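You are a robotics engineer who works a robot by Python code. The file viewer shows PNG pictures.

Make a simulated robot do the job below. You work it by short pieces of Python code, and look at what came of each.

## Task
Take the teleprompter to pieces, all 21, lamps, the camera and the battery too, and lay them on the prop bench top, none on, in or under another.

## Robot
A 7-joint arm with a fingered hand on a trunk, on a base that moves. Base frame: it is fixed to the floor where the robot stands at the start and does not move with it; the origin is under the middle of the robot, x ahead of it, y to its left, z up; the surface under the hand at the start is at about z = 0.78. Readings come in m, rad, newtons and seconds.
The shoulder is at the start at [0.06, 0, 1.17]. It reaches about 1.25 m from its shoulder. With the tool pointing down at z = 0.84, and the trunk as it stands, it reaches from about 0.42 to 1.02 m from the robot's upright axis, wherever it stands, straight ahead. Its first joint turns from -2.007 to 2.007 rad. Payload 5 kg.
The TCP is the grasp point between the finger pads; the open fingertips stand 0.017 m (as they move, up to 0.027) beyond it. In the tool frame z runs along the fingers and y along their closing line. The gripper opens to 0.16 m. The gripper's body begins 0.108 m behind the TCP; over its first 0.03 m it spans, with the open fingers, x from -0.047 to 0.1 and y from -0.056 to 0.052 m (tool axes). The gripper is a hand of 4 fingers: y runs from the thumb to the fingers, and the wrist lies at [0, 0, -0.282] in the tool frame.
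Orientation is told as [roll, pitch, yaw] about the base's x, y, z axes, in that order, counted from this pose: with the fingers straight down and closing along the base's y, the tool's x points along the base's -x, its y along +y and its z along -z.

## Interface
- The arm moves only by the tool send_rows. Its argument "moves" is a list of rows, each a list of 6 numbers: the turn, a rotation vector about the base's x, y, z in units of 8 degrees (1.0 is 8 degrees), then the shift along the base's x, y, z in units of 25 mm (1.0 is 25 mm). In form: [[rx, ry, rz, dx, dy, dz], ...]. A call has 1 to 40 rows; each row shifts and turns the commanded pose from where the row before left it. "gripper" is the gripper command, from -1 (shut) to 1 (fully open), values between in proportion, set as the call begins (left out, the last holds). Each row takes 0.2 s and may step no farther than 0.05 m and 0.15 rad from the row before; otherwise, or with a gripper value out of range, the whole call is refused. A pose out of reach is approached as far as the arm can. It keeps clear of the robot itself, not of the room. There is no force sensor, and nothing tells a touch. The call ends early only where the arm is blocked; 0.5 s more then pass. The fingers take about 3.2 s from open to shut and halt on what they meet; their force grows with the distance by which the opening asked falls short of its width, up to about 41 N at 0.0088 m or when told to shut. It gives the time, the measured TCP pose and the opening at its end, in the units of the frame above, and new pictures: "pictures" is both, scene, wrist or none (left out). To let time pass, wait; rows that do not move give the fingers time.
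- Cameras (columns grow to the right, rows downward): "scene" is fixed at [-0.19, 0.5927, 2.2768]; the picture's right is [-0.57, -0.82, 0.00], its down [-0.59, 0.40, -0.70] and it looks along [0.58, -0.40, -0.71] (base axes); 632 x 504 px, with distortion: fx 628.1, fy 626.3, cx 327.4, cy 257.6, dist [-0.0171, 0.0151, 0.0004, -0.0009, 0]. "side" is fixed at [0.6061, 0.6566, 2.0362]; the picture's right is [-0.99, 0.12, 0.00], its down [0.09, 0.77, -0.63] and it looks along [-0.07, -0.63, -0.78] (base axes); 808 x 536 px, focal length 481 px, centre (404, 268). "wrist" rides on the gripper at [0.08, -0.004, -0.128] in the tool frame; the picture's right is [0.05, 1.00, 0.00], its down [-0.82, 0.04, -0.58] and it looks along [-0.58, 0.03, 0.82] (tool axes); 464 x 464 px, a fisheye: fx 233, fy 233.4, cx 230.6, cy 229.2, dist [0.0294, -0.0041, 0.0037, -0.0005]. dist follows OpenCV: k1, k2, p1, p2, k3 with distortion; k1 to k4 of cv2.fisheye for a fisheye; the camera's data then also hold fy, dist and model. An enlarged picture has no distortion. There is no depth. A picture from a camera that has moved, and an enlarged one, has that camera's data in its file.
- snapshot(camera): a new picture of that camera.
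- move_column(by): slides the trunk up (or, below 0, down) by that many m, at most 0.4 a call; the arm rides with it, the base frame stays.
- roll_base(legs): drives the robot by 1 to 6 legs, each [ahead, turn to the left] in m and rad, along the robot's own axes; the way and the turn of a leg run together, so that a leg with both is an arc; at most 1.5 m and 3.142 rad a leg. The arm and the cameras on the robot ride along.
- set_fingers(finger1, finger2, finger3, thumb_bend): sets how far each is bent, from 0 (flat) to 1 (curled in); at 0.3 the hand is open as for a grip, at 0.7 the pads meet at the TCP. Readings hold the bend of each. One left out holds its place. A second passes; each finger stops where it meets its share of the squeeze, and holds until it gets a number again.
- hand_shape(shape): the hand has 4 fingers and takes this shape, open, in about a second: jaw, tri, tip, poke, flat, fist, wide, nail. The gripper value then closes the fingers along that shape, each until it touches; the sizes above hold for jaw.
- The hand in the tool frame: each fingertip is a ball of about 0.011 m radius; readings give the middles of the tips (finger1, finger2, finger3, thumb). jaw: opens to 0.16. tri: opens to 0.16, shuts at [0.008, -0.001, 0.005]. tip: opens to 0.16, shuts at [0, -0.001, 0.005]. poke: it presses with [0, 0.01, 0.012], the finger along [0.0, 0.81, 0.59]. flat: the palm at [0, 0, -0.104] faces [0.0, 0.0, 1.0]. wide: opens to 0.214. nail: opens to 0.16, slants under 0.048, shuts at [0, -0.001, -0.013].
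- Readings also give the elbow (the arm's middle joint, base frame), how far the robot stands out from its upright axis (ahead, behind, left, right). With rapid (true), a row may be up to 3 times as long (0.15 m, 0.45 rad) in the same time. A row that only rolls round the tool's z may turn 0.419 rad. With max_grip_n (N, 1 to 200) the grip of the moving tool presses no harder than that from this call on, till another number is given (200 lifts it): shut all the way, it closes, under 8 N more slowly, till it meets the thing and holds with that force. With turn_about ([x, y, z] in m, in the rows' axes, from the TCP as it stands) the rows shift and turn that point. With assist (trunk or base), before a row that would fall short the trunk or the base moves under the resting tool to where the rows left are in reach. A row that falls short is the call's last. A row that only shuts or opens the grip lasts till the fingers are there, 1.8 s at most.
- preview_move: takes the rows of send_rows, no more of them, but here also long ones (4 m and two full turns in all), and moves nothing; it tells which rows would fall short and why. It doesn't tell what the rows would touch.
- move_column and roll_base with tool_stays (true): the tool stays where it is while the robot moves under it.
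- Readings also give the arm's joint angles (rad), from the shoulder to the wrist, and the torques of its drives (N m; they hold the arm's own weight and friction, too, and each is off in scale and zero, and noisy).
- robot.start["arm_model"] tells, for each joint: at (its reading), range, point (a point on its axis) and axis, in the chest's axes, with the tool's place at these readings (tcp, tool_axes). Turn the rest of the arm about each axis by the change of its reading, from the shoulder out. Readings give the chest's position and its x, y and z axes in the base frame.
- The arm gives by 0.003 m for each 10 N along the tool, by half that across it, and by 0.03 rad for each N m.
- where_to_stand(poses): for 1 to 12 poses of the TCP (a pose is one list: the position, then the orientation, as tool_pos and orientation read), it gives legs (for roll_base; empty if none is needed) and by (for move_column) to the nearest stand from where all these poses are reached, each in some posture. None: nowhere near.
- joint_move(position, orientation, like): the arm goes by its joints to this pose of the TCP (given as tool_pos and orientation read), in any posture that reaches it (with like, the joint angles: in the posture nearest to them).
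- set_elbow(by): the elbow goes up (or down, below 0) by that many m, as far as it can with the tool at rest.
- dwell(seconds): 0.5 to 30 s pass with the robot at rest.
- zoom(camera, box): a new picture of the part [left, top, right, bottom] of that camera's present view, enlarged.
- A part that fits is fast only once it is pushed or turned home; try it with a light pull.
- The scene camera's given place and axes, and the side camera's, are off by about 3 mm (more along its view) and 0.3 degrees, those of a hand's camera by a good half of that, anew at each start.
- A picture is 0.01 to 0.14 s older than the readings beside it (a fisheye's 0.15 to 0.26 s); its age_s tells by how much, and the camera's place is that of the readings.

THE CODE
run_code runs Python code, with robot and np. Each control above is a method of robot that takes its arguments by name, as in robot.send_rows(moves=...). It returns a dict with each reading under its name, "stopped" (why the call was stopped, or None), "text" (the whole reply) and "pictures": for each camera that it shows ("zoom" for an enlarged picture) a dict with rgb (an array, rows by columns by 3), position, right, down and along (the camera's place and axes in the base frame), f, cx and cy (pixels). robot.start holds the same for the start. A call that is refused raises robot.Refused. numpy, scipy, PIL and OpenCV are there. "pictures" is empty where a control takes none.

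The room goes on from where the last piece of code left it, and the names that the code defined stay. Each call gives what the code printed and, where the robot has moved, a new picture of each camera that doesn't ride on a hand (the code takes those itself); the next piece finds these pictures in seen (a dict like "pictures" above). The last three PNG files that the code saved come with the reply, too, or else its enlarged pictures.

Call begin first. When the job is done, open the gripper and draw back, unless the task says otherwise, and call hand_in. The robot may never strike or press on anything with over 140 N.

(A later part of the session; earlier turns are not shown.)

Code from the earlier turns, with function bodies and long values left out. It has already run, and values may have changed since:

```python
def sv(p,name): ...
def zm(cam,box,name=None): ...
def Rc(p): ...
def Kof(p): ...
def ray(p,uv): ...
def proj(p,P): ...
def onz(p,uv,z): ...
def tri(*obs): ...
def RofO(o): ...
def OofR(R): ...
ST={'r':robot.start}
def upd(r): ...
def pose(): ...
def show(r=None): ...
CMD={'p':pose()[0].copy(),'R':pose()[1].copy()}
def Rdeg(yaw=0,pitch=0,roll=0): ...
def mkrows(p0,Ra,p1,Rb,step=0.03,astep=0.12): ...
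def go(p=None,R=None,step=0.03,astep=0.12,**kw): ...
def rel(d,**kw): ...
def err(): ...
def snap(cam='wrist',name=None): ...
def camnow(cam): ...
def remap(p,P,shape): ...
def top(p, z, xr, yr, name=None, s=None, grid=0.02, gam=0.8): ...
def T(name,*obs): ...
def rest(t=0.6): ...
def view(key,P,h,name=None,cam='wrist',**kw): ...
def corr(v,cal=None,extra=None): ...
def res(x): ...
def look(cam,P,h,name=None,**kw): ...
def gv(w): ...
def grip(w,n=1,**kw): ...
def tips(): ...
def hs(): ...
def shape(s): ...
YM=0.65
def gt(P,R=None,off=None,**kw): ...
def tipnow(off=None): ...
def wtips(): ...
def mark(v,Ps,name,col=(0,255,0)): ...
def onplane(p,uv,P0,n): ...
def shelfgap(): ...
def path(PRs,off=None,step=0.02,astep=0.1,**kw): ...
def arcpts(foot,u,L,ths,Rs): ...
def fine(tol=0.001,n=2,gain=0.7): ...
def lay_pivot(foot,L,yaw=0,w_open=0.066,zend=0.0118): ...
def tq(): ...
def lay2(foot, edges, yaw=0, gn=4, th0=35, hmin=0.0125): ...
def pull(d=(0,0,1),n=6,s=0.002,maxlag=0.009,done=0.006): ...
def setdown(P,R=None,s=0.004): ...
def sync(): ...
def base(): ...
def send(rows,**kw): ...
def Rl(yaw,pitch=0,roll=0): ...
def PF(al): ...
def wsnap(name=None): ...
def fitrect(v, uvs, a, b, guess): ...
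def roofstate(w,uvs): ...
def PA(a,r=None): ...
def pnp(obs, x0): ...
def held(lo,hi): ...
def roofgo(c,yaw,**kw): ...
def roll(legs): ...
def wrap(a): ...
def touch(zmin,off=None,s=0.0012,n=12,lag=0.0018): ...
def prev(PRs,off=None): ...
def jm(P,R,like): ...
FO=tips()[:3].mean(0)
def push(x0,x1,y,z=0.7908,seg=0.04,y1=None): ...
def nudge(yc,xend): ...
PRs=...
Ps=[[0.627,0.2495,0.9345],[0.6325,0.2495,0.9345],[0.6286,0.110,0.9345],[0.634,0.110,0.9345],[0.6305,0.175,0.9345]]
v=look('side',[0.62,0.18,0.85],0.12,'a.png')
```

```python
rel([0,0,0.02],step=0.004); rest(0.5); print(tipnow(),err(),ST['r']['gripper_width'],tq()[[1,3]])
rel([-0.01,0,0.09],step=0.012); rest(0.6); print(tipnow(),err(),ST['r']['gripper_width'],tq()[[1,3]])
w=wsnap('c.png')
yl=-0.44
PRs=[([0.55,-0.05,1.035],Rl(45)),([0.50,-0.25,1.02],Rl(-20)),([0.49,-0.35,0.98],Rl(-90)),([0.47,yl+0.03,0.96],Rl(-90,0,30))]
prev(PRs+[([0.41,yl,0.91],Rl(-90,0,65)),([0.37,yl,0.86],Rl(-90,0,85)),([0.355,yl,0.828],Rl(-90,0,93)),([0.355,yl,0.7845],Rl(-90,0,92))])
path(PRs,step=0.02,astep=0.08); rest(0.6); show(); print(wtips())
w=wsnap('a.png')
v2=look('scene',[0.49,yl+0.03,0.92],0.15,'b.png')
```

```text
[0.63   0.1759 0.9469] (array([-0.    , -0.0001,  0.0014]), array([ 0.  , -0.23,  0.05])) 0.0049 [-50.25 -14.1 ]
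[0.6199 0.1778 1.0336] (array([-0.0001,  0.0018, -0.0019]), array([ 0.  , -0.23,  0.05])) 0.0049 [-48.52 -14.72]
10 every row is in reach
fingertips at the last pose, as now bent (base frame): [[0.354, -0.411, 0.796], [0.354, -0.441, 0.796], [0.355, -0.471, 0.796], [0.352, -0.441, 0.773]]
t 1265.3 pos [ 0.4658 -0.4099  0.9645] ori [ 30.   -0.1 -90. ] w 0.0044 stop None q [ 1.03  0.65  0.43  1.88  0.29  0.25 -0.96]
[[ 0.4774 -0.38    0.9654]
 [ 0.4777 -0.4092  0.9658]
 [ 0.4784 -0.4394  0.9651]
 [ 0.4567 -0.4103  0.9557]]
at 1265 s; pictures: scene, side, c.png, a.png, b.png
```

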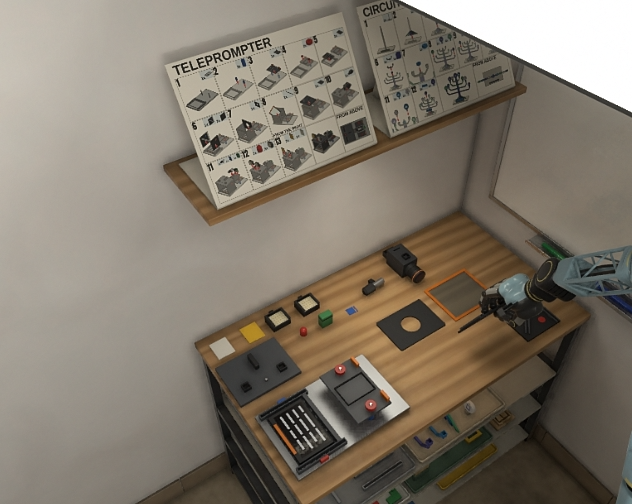

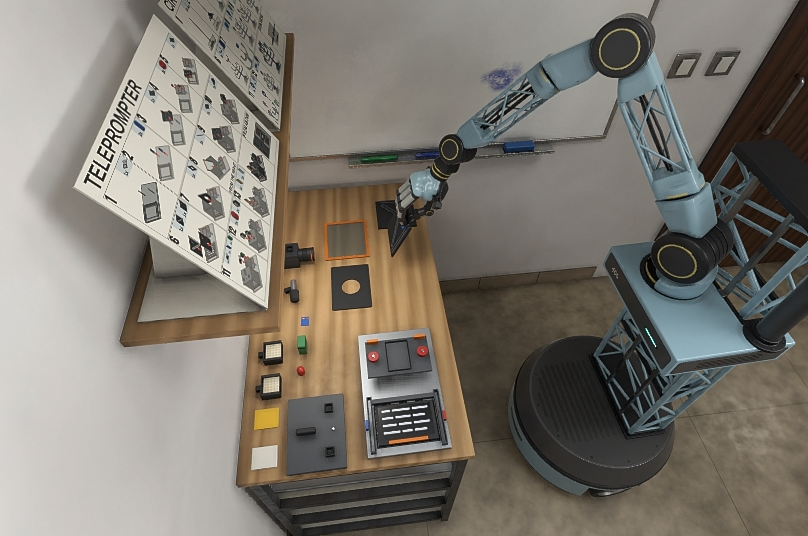

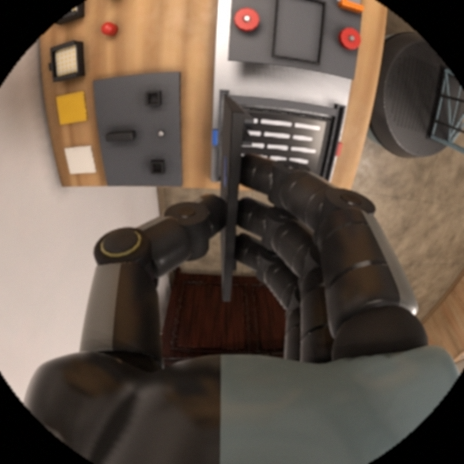

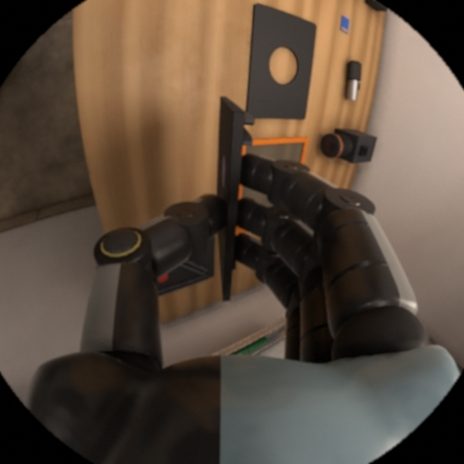

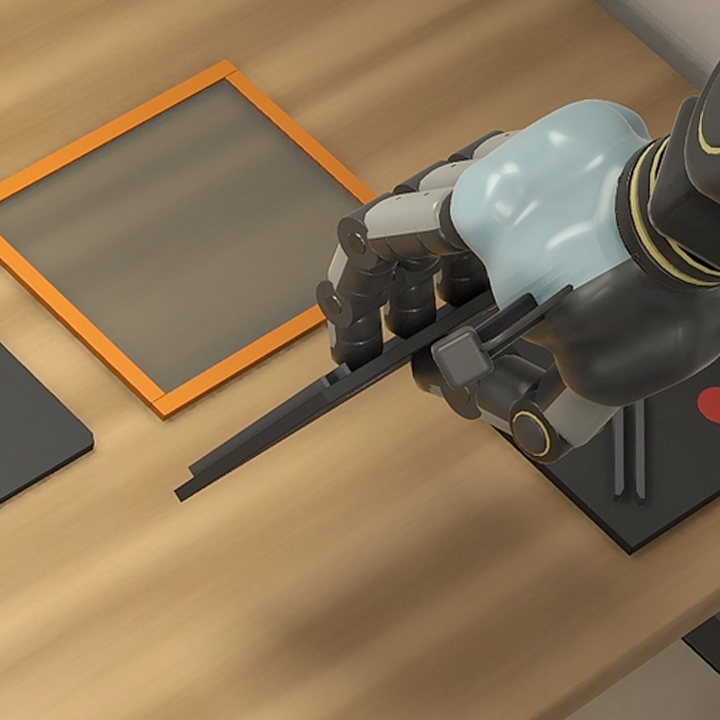

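```python
yl=-0.435
path([([0.41,yl,0.91],Rl(-90,0,65)),([0.37,yl,0.86],Rl(-90,0,85))],step=0.015,astep=0.06); rest(0.5); show()
path([([0.355,yl,0.828],Rl(-90,0,93))],step=0.012,astep=0.05); fine(); show(); print(tipnow(),wtips(),ST['r']['elbow'])
v=look('side',[0.40,yl,0.82],0.15,'a.png')
v2=look('scene',[0.40,yl,0.82],0.15,'b.png')
w=wsnap('c.png')
```

```text
t 1271.5 pos [ 0.3636 -0.4361  0.8605] ori [ 84.9   0.2 -90.1] w 0.0042 stop None q [ 1.58  1.25  0.56  2.08 -1.21 -1.02 -0.29]
t 1275.8 pos [ 0.3505 -0.4343  0.8288] ori [ 93.1   0.1 -90.1] w 0.0039 stop None q [ 1.6   1.4   0.52  1.99 -1.34 -1.15 -0.31]
[ 0.3555 -0.4343  0.8281] [[ 0.355  -0.4044  0.8396]
 [ 0.3548 -0.4343  0.8389]
 [ 0.3565 -0.4646  0.8391]
 [ 0.3548 -0.4343  0.816 ]] [-0.1521, -0.518, 1.2105]
at 1276 s; pictures: scene, side, a.png, b.png, c.png
```

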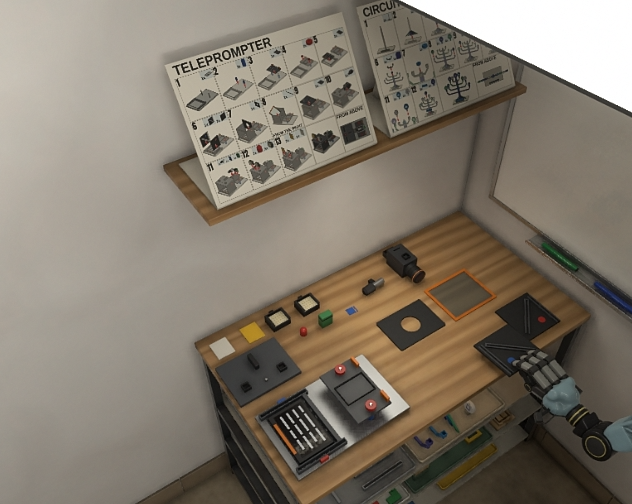

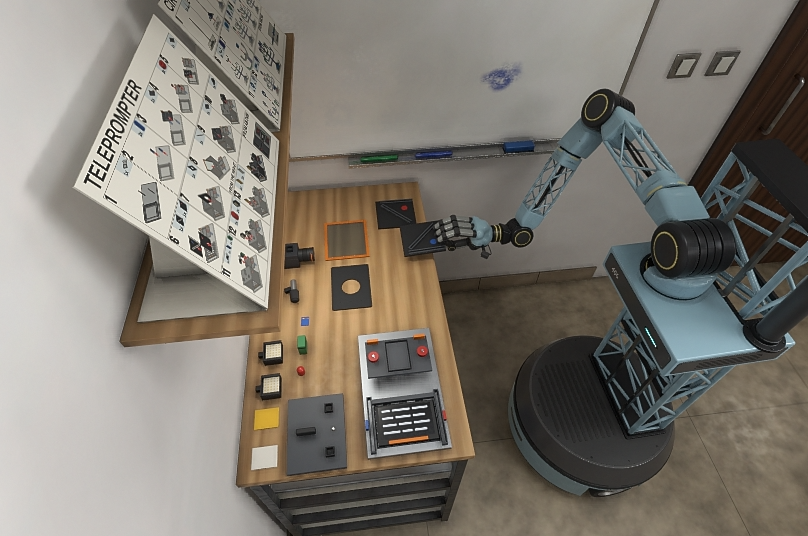

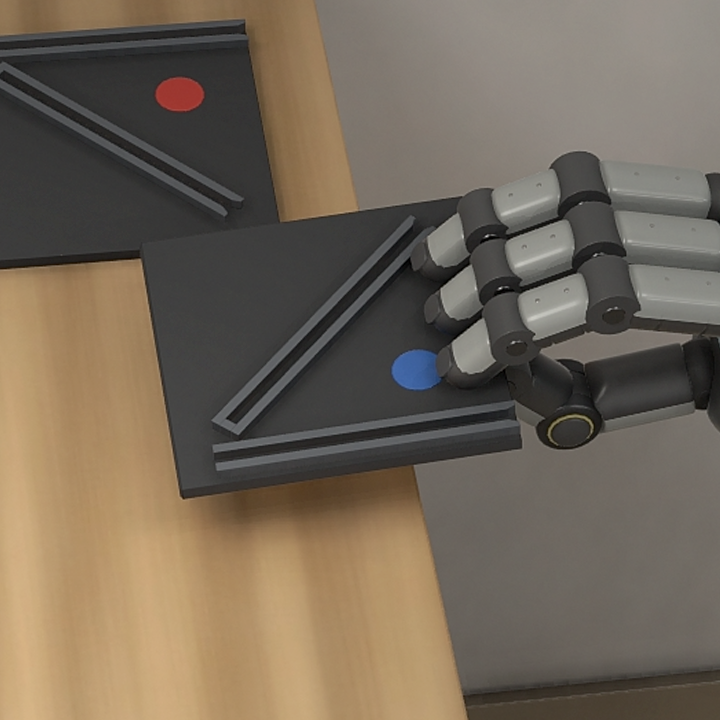

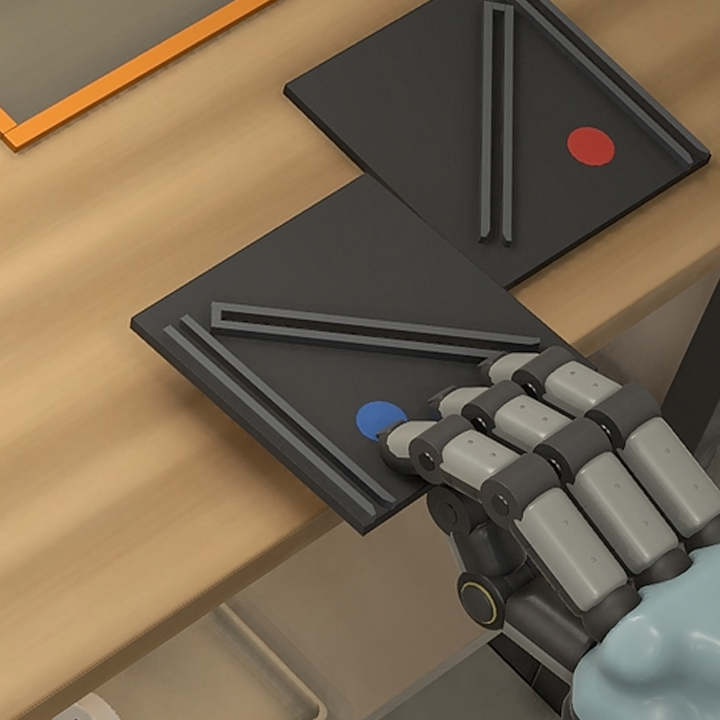

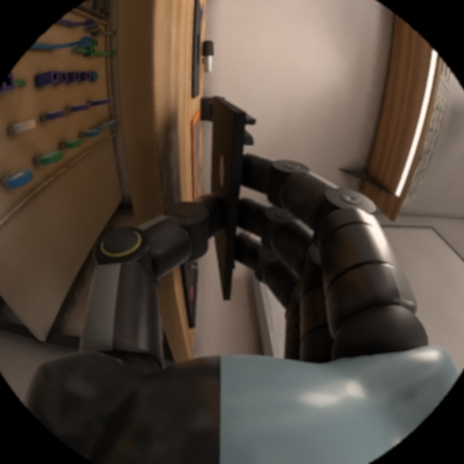

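```python
P=T('far -y',(v,(141,244)),(v2,(365,174))); T('far +y',(v,(181,488)),(v2,(131,319)))
assert P[1]>-0.52
path([([0.355,yl,0.80],Rl(-90,0,93))],step=0.006,astep=0.05); rest(0.5); print(tipnow(),err(),tq())
path([([0.355,yl,0.788],Rl(-90,0,92))],step=0.003,astep=0.05); rest(0.5); print(tipnow(),err(),tq())
dz=0.7842-tipnow()[2]; rel([0,0,dz],step=0.002); rest(0.5); print(tipnow(),err(),tq()); show()
v=look('side',[0.40,yl,0.79],0.15,'a.png')
v2=look('scene',[0.40,yl,0.79],0.15,'b.png')
w=wsnap('c.png')
```

```text
far -y [ 0.4774 -0.51    0.8162] [0.0003, 0.0003]
far +y [ 0.4768 -0.3702  0.8179] [0.0007, 0.0007]
[ 0.3557 -0.4352  0.8018] (array([ 0.0007, -0.0002,  0.0018]), array([ 0.06, -0.16, -0.07])) [  0.68 -41.15  11.45   0.61  -0.81  -2.81   0.04]
[ 0.3552 -0.4353  0.7881] (array([ 0.0002, -0.0003,  0.0001]), array([-0.23,  0.21, -0.01])) [  1.37 -40.23  11.08   1.1   -0.67  -2.49   0.11]
[ 0.3548 -0.4359  0.7838] (array([-0.0002, -0.0009, -0.0004]), array([-0.23,  0.21, -0.01])) [  0.9  -40.94  11.37   0.67  -0.67  -2.44   0.07]
t 1280.6 pos [ 0.3498 -0.4359  0.7846] ori [ 91.8  -0.2 -90. ] w 0.0039 stop None q [ 1.58  1.48  0.49  1.92 -1.36 -1.15 -0.31]
at 1281 s; pictures: scene, side, a.png, b.png, c.png
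```

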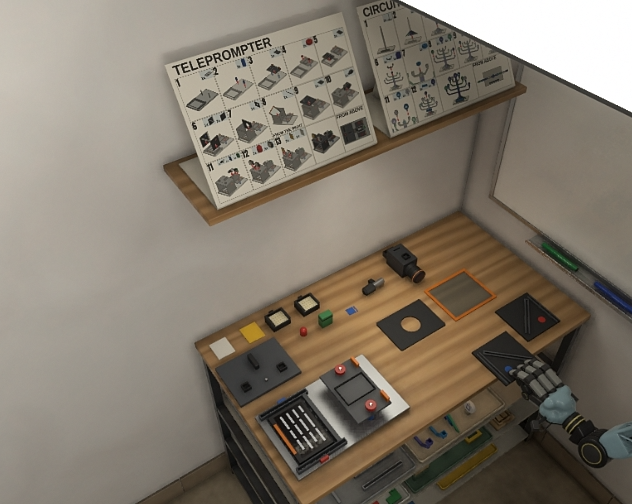

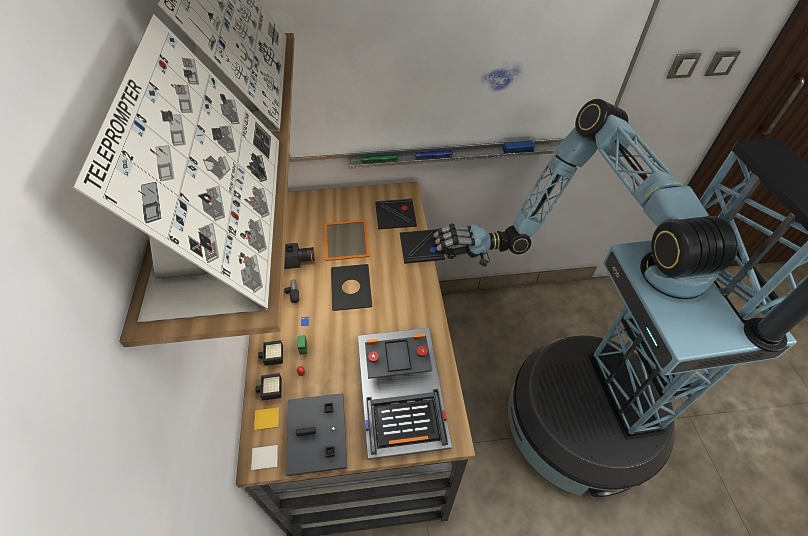

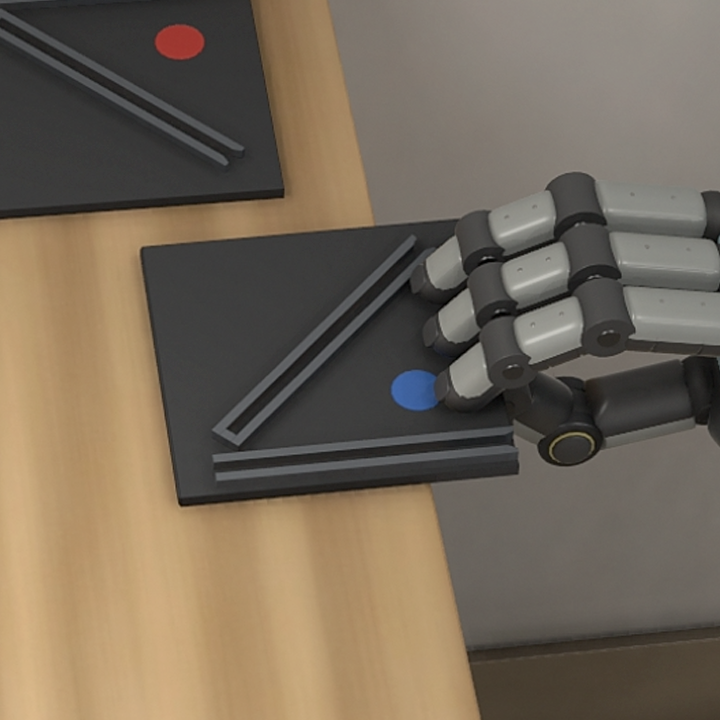

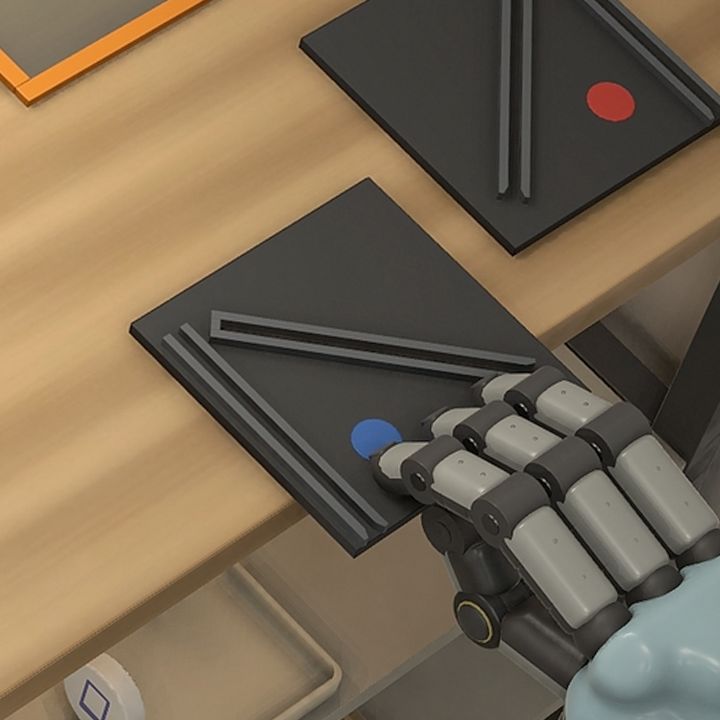

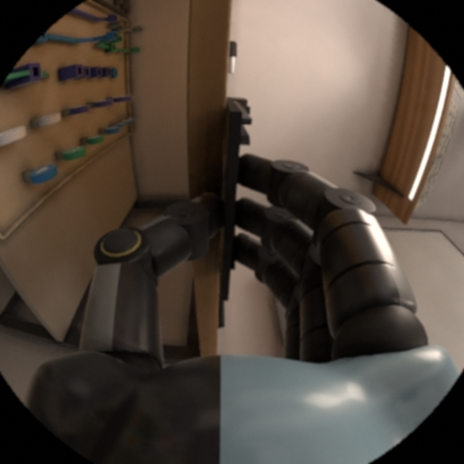

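```python
send([[0]*6]*2,max_grip_n=6); rest(0.5)
grip(0.008,n=2); grip(0.03,n=2); rest(0.5); print(wtips())
rel([-0.06,0,0],step=0.012); rest(0.5)
path([([0.28,yl,0.88],Rl(-90,0,85)),([0.28,yl+0.02,0.96],Rl(-90,0,70))],step=0.025)
show()
jm([0.27,-0.40,1.02],Rl(-90,0,-3),[0.7,0.45,0,1.9,0,0.8,-0.7])
grip(0.15,n=2); rest(1.5)
v=look('side',[0.40,yl,0.79],0.17)
top(v,0.785,(0.28,0.60),(-0.60,-0.28),'a.png')
```

```text
[[ 0.3552 -0.4053  0.8096]
 [ 0.355  -0.4359  0.81  ]
 [ 0.3563 -0.4665  0.81  ]
 [ 0.3541 -0.4354  0.757 ]]
t 1288.4 pos [ 0.2759 -0.4141  0.9623] ori [ 69.7  -0.1 -90. ] w 0.0293 stop None q [ 1.64  0.81  0.52  2.36 -1.18 -0.86 -0.1 ]
t 1293.4 pos [ 0.2721 -0.4007  1.0253] ori [ -3.2   0.  -90.2] w 0.0293 stop None q [ 0.72  0.42 -0.    1.94 -0.05  0.82 -0.65]
[0.0159, -0.1757, 1.6057]
at 1297 s; pictures: scene, side, a.png
```

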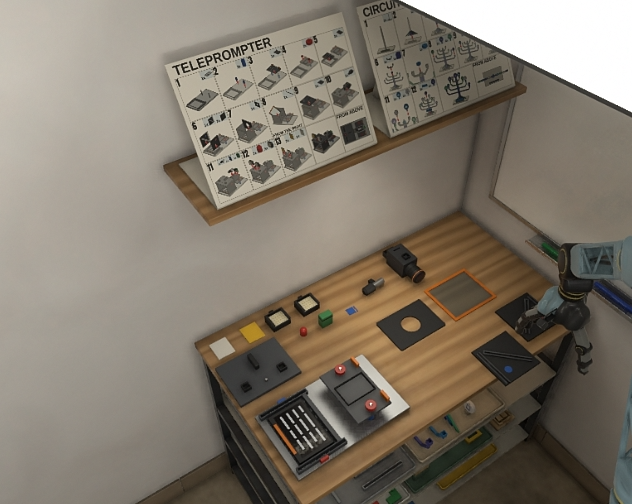

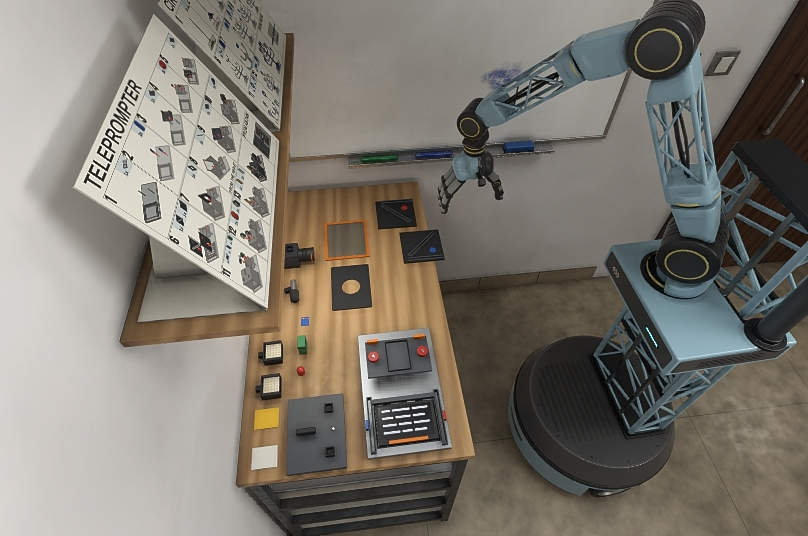

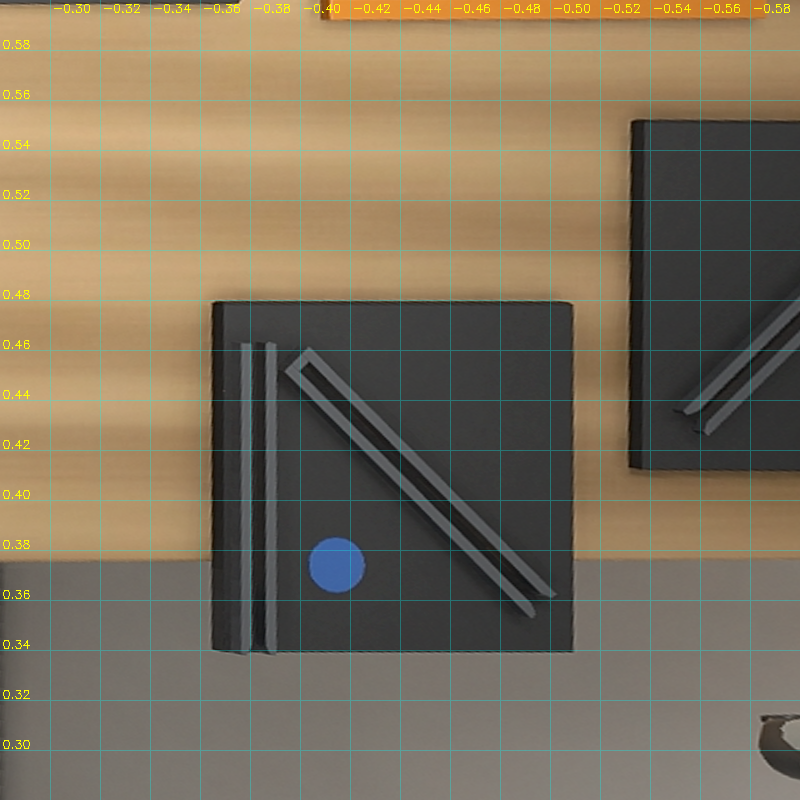

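```python
nudge(-0.438,0.402)
gt([0.40,-0.40,0.95],Rl(-90),step=0.03); rest(0.5)
v=look('side',[0.55,-0.4,0.78],0.35)
top(v,0.785,(0.34,0.97),(-0.75,-0.05),'c.png',grid=0.05)
v=look('side',[0.54,0.18,0.80],0.12,'a.png')
v2=look('scene',[0.54,0.18,0.80],0.12,'b.png')
```

```text
[[ 0.3107 -0.4045  0.7877]
 [ 0.3125 -0.4345  0.7872]
 [ 0.3119 -0.4643  0.7874]
 [ 0.1393 -0.4359  0.7982]] 0.1499
[ 0.3271 -0.4364  0.7854] [-0.0009  0.001  -0.0011]
[ 0.3429 -0.4367  0.7876] [-0.0001  0.0008  0.0009]
[ 0.3557 -0.4374  0.7853] [-0.0013  0.0001 -0.0012]
[[ 0.3766 -0.4377  0.7891 -0.0004 -0.0009]
 [ 0.4013 -0.4376  0.7907 -0.0007 -0.0004]]
at 1321 s; pictures: scene, side, c.png, a.png, b.png
```

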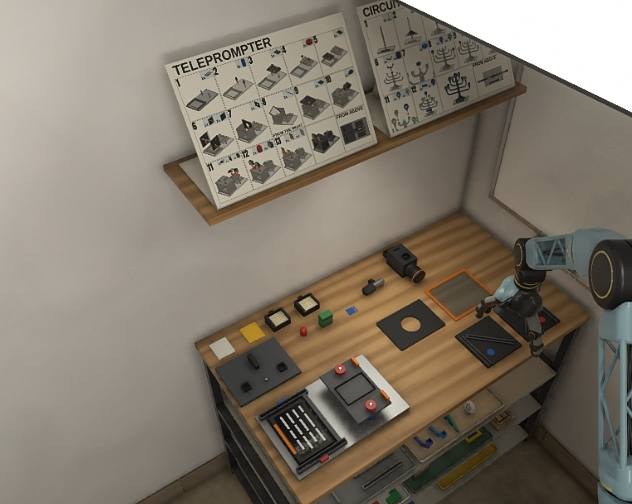

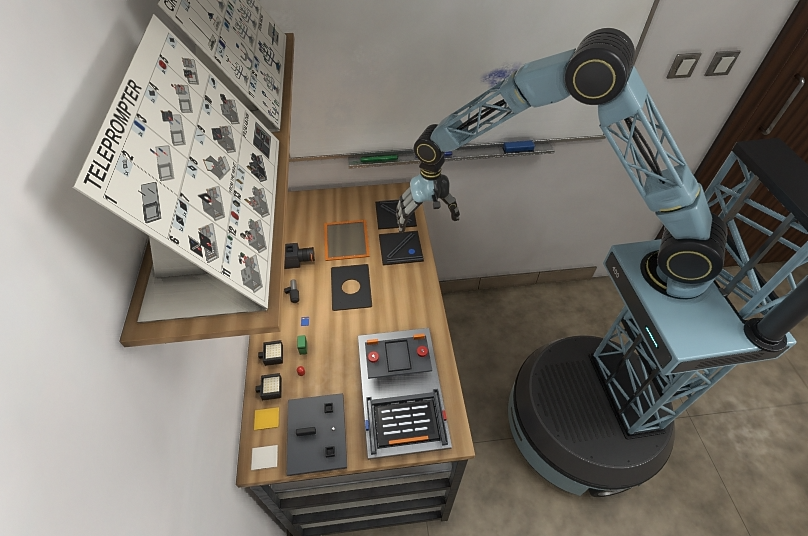

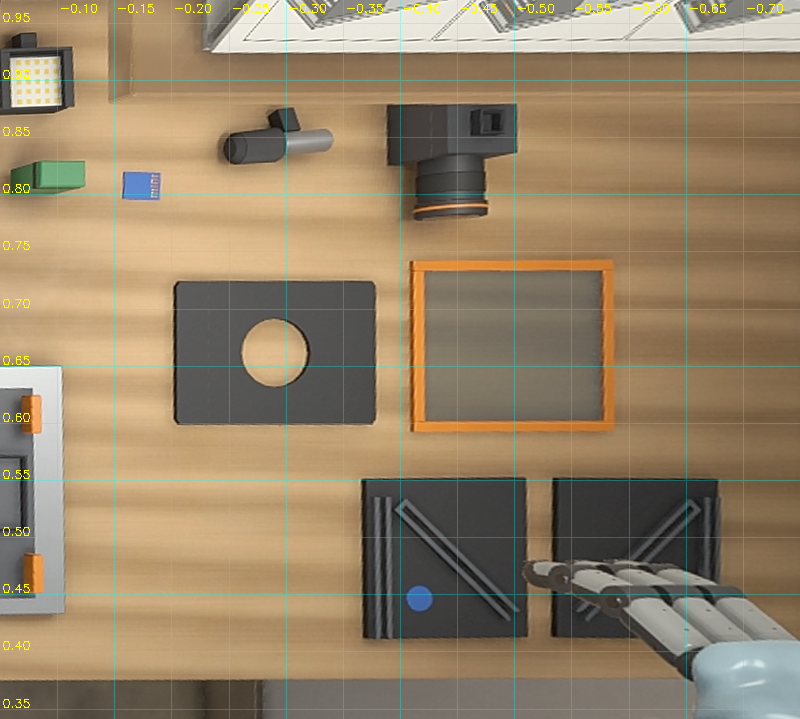

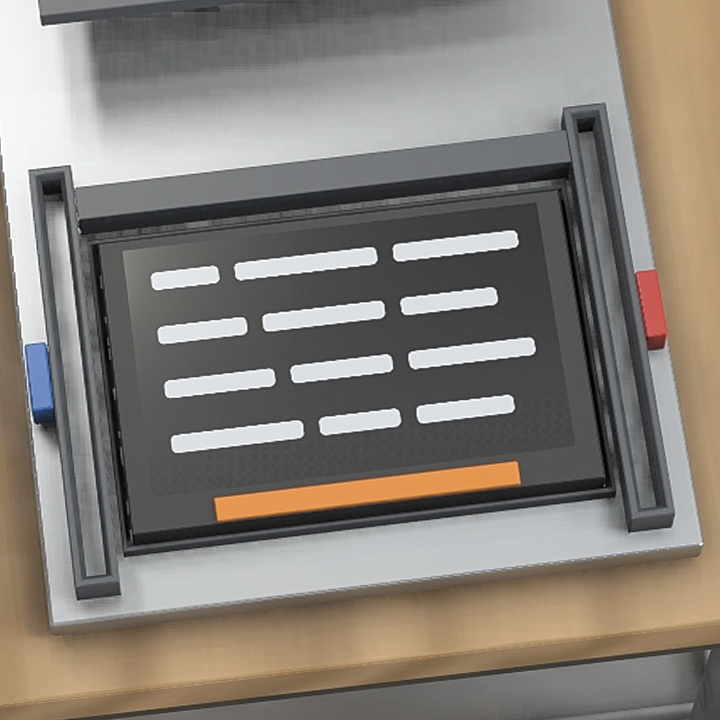

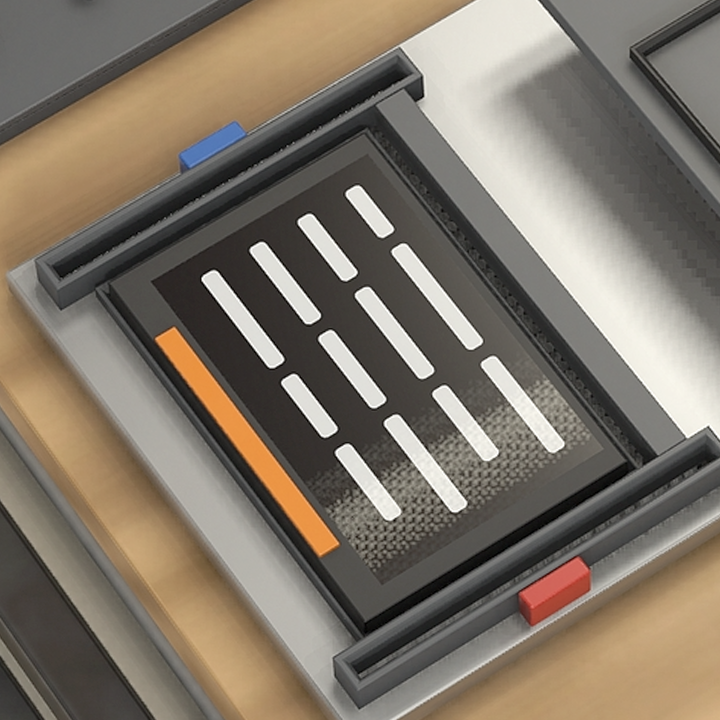

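```python
T('tab front +x',(v,(134,532)),(v2,(111,284)))
T('tab front -x',(v,(604,479)),(v2,(366,623)))
T('tab back +x',(v,(101,243)),(v2,(363,132)))
T('tab back -x',(v,(562,190)),(v2,(628,465)))
T('orange +x front',(v,(217,521)),(v2,(156,338)))
T('orange -x front',(v,(521,483)),(v2,(321,557)))
T('sill +x back',(v,(75,188)),(v2,(403,90)))
T('sill +x front',(v,(80,220)),(v2,(377,104)))
T('rim front +x',(v,(124,552)),(v2,(97,291)))
T('slot front +x',(v,(76,591)),(v2,(36,261)))
T('base corner',(v,(51,625)),(v2,(7,273)))
path([([0.45,-0.1,0.97],Rl(-90)),([0.54,0.17,0.93],Rl(YM))],step=0.03); rest(0.6)
w1=look('wrist',[0.54,0.18,0.80],0.12,'a.png')
gt([0.47,0.17,0.86],Rl(YM,-25,0)) if False else None
v3=look('scene',[0.55,0.23,0.80],0.045,'b.png')
v4=look('side',[0.60,0.13,0.80],0.04,'c.png')
```

```text
tab front +x [0.6155 0.2367 0.8048] [0.0007, 0.0007]
tab front -x [0.4605 0.2357 0.8033] [0.0004, 0.0004]
tab back +x [0.6162 0.1346 0.8074] [0.0004, 0.0004]
tab back -x [0.46   0.1325 0.8046] [0.0007, 0.0007]
orange +x front [0.5883 0.236  0.8059] [0.0003, 0.0003]
orange -x front [0.488  0.235  0.8057] [0.0007, 0.0007]
sill +x back [0.6229 0.1136 0.807 ] [0.0006, 0.0006]
sill +x front [0.6225 0.1251 0.8079] [0.0001, 0.0001]
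rim front +x [0.6195 0.2406 0.7979] [0.0005, 0.0005]
slot front +x [0.6362 0.2542 0.8067] [0.0002, 0.0002]
base corner [0.6457 0.261  0.7931] [0.0005, 0.0005]
at 1327 s; pictures: scene, side, a.png, b.png, c.png
```

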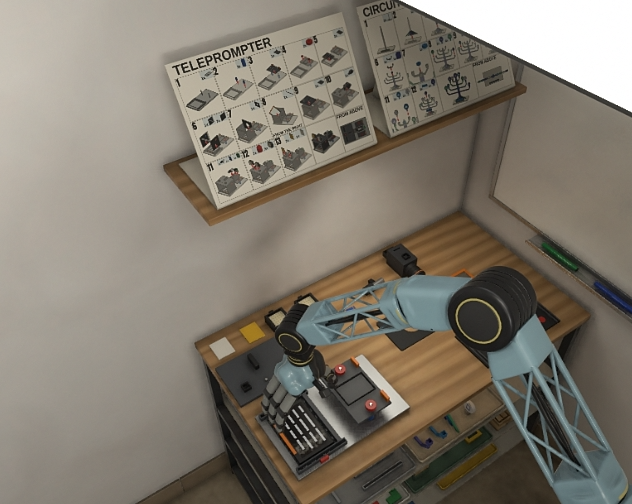

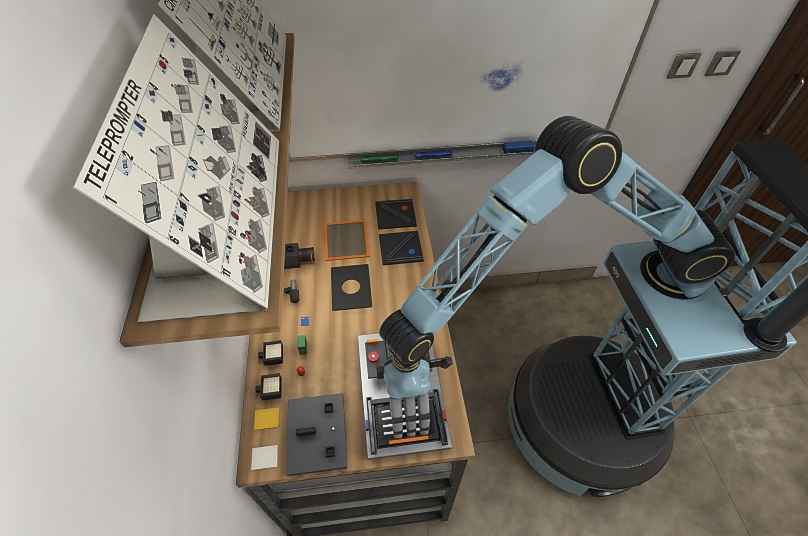

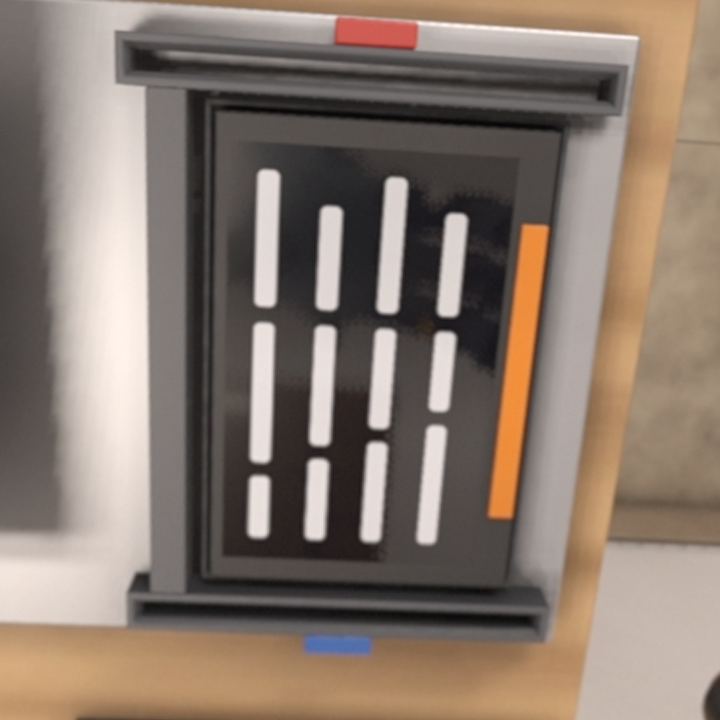

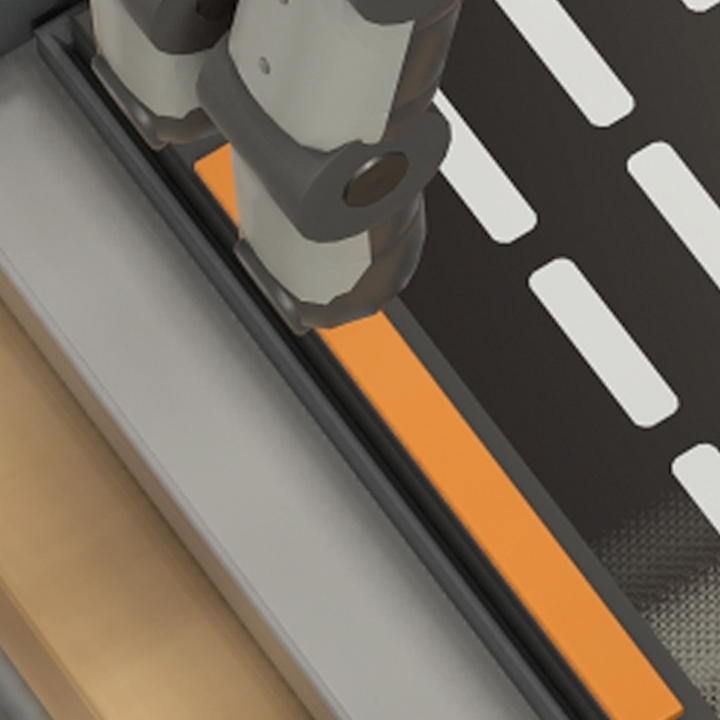

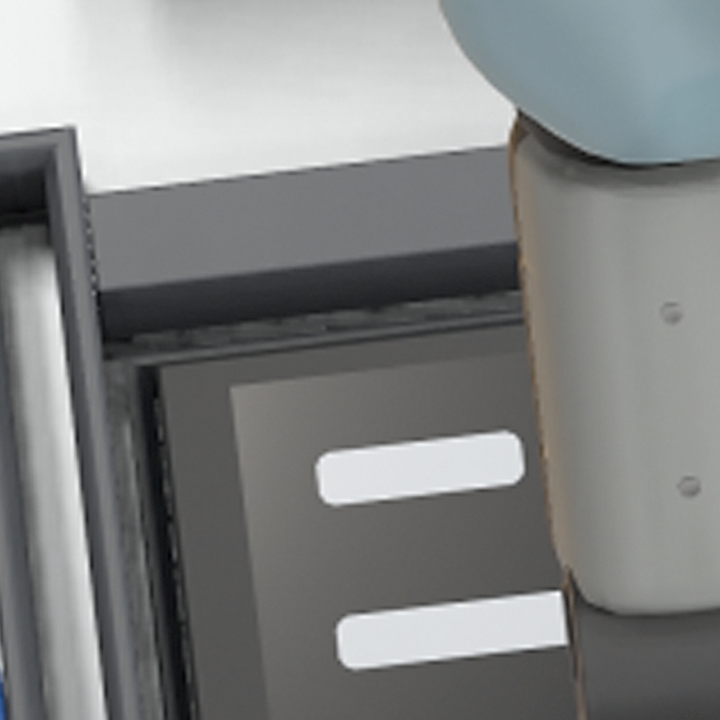

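```python
Pq=np.array([0.45,0.10,1.10])
d=np.array([0.6061,0.6566,2.0362])-Pq; d/=np.linalg.norm(d); print(d)
for pt in (-59,59):
    R=Rl(-90,pt,0); print(pt,R[:,0],R[:,2])
pt=[p for p in (-59,59) if Rl(-90,p,0)[2,0]>0][0]
PRs=[([0.47,0.10,1.05],Rl(-60)),(Pq,Rl(-90,pt,0))]
prev(PRs)
path(PRs,step=0.03)
r=upd(robot.set_fingers(finger1=0.2,finger2=0.2,finger3=0.2,thumb_bend=0.7)); rest(1.0)
print(tips(),wtips())
W=wtips()
a=look('side',W[3],0.035); mark(a,[W[3]],'a.png')
b=look('side',W[0],0.035); mark(b,[W[0]],'b.png')
c=look('side',(W[0]+W[3])/2,0.13,'c.png')
```

```text
[0.1419 0.5059 0.8509]
-59 [-0.      0.515  -0.8572] [ 0.     -0.8572 -0.515 ]
59 [-0.      0.515   0.8572] [-0.      0.8572 -0.515 ]
4 every row is in reach
fingertips at the last pose, as now bent (base frame): [[0.535, 0.117, 1.125], [0.535, 0.101, 1.1], [0.535, 0.087, 1.074], [0.362, 0.1, 1.1]]
[[ 0.0302  0.1     0.0009]
 [ 0.0002  0.097   0.0028]
 [-0.0297  0.0922  0.0046]
 [ 0.0003 -0.0376  0.0125]] [[0.5488 0.1125 1.13  ]
 [0.5459 0.0986 1.1033]
 [0.5413 0.0847 1.0768]
 [0.4114 0.1074 1.0974]]
at 1335 s; pictures: scene, side, a.png, b.png, c.png
```

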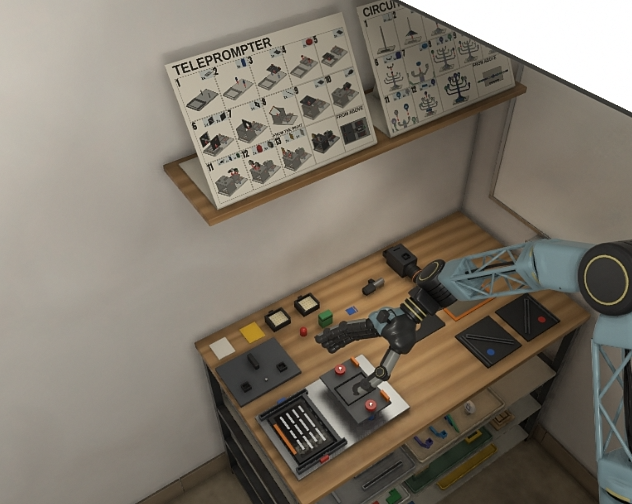

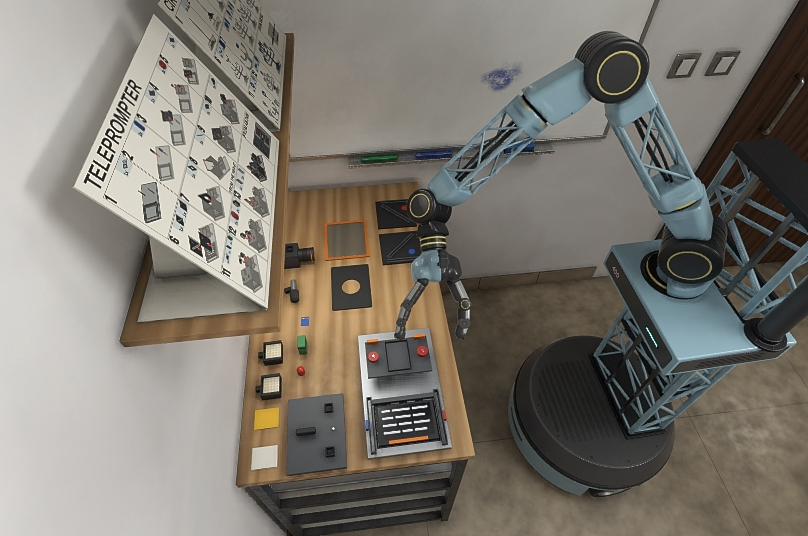

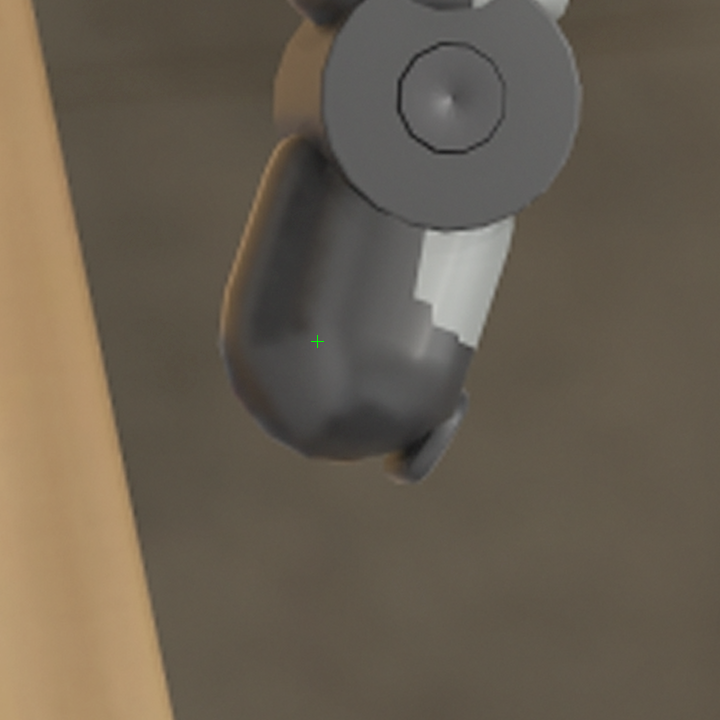

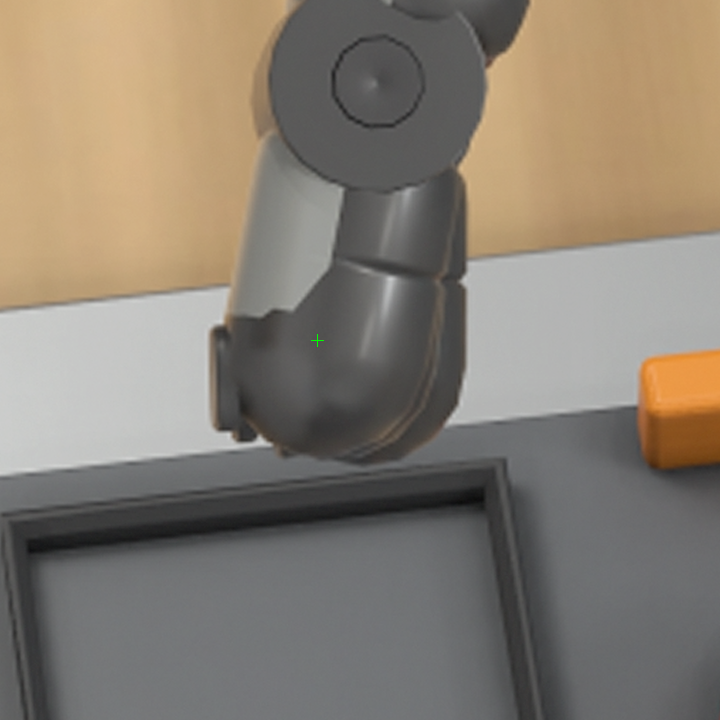

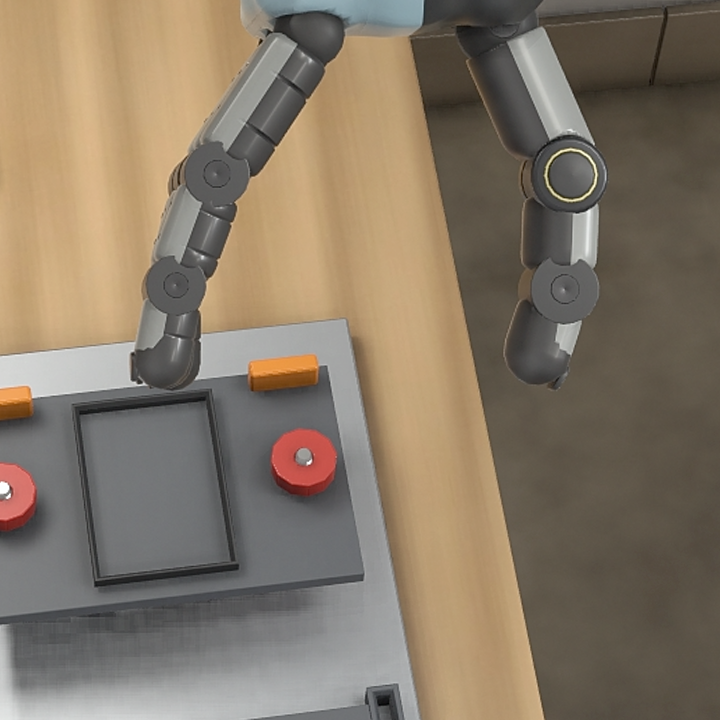

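```python
print(ST['r']['text'][-900:])
for fb,tb in [(0.2,0.7),(0.2,0.7)]:
    r=upd(robot.set_fingers(finger1=fb,finger2=fb,finger3=fb,thumb_bend=tb)); rest(1.0); print(tips(), hs() if False else '')
W=wtips()
a=look('side',W[3],0.035); mark(a,[W[3]],'a.png')
c=look('side',(W[0]+W[3])/2,0.13,'c.png')
print(ST['r']['text'][-900:])
```

```text
clock: 1335.3
tool_pos: [0.4489, 0.0964, 1.1039]
orientation: [0.014, 1.028, -1.562]
gripper_width: 0.1268
shape: fingers
bend: [0.22, 0.25, 0.29, 0.35]
fingertips: [[0.0302, 0.1, 0.0009], [0.0002, 0.097, 0.0028], [-0.0297, 0.0922, 0.0046], [0.0003, -0.0376, 0.0125]]
joint angles: [0.621, 0.618, 0.511, 1.869, 0.852, 1.086, -0.695]
joint torques: [0.63, -36.05, 6.14, -12.76, 1.15, 0.7, -0.11]
elbow: [0.1034, -0.1832, 1.5552]
trunk travel left (down, up): [-0.525, 0.465]
robot x, y, heading: [-0.2347, -0.0235, 0.037]
stands out: [0.803, 0.31, 0.35, 0.35]
chest position: [-0.2352, -0.0251, 1.1698]
chest axes: [[0.9994, 0.035, -0.0001], [-0.035, 0.9994, 0.0], [0.0001, 0.0, 1.0]]
[[ 0.0295  0.1028  0.0006]
 [ 0.0002  0.097   0.0028]
 [-0.0297  0.0922  0.0046]
 [ 0.     -0.0174  0.006 ]] 
[[ 0.0295  0.1028  0.0006]
 [ 0.0002  0.097   0.0028]
 [-0.0297  0.0922  0.0046]
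 [ 0.     -0.0095  0.0015]] 
clock: 1339.9
tool_pos: [0.4489, 0.0965, 1.1039]
orientation: [0.014, 1.028, -1.562]
gripper_width: 0.1014
shape: fingers
bend: [0.2, 0.25, 0.29, 0.73]
fingertips: [[0.0295, 0.1028, 0.0006], [0.0002, 0.097, 0.0028], [-0.0297, 0.0922, 0.0046], [0.0, -0.0095, 0.0015]]
joint angles: [0.621, 0.618, 0.511, 1.869, 0.852, 1.086, -0.695]
joint torques: [0.75, -36.24, 5.99, -12.51, 1.11, 0.74, -0.08]
elbow: [0.1034, -0.1832, 1.5552]
trunk travel left (down, up): [-0.525, 0.465]
robot x, y, heading: [-0.2347, -0.0235, 0.037]
stands out: [0.806, 0.31, 0.35, 0.35]
chest position: [-0.2352, -0.0251, 1.1698]
chest axes: [[0.9994, 0.035, -0.0001], [-0.035, 0.9994, 0.0], [0.0001, 0.0, 1.0]]
at 1340 s; pictures: scene, side, a.png, c.png
```

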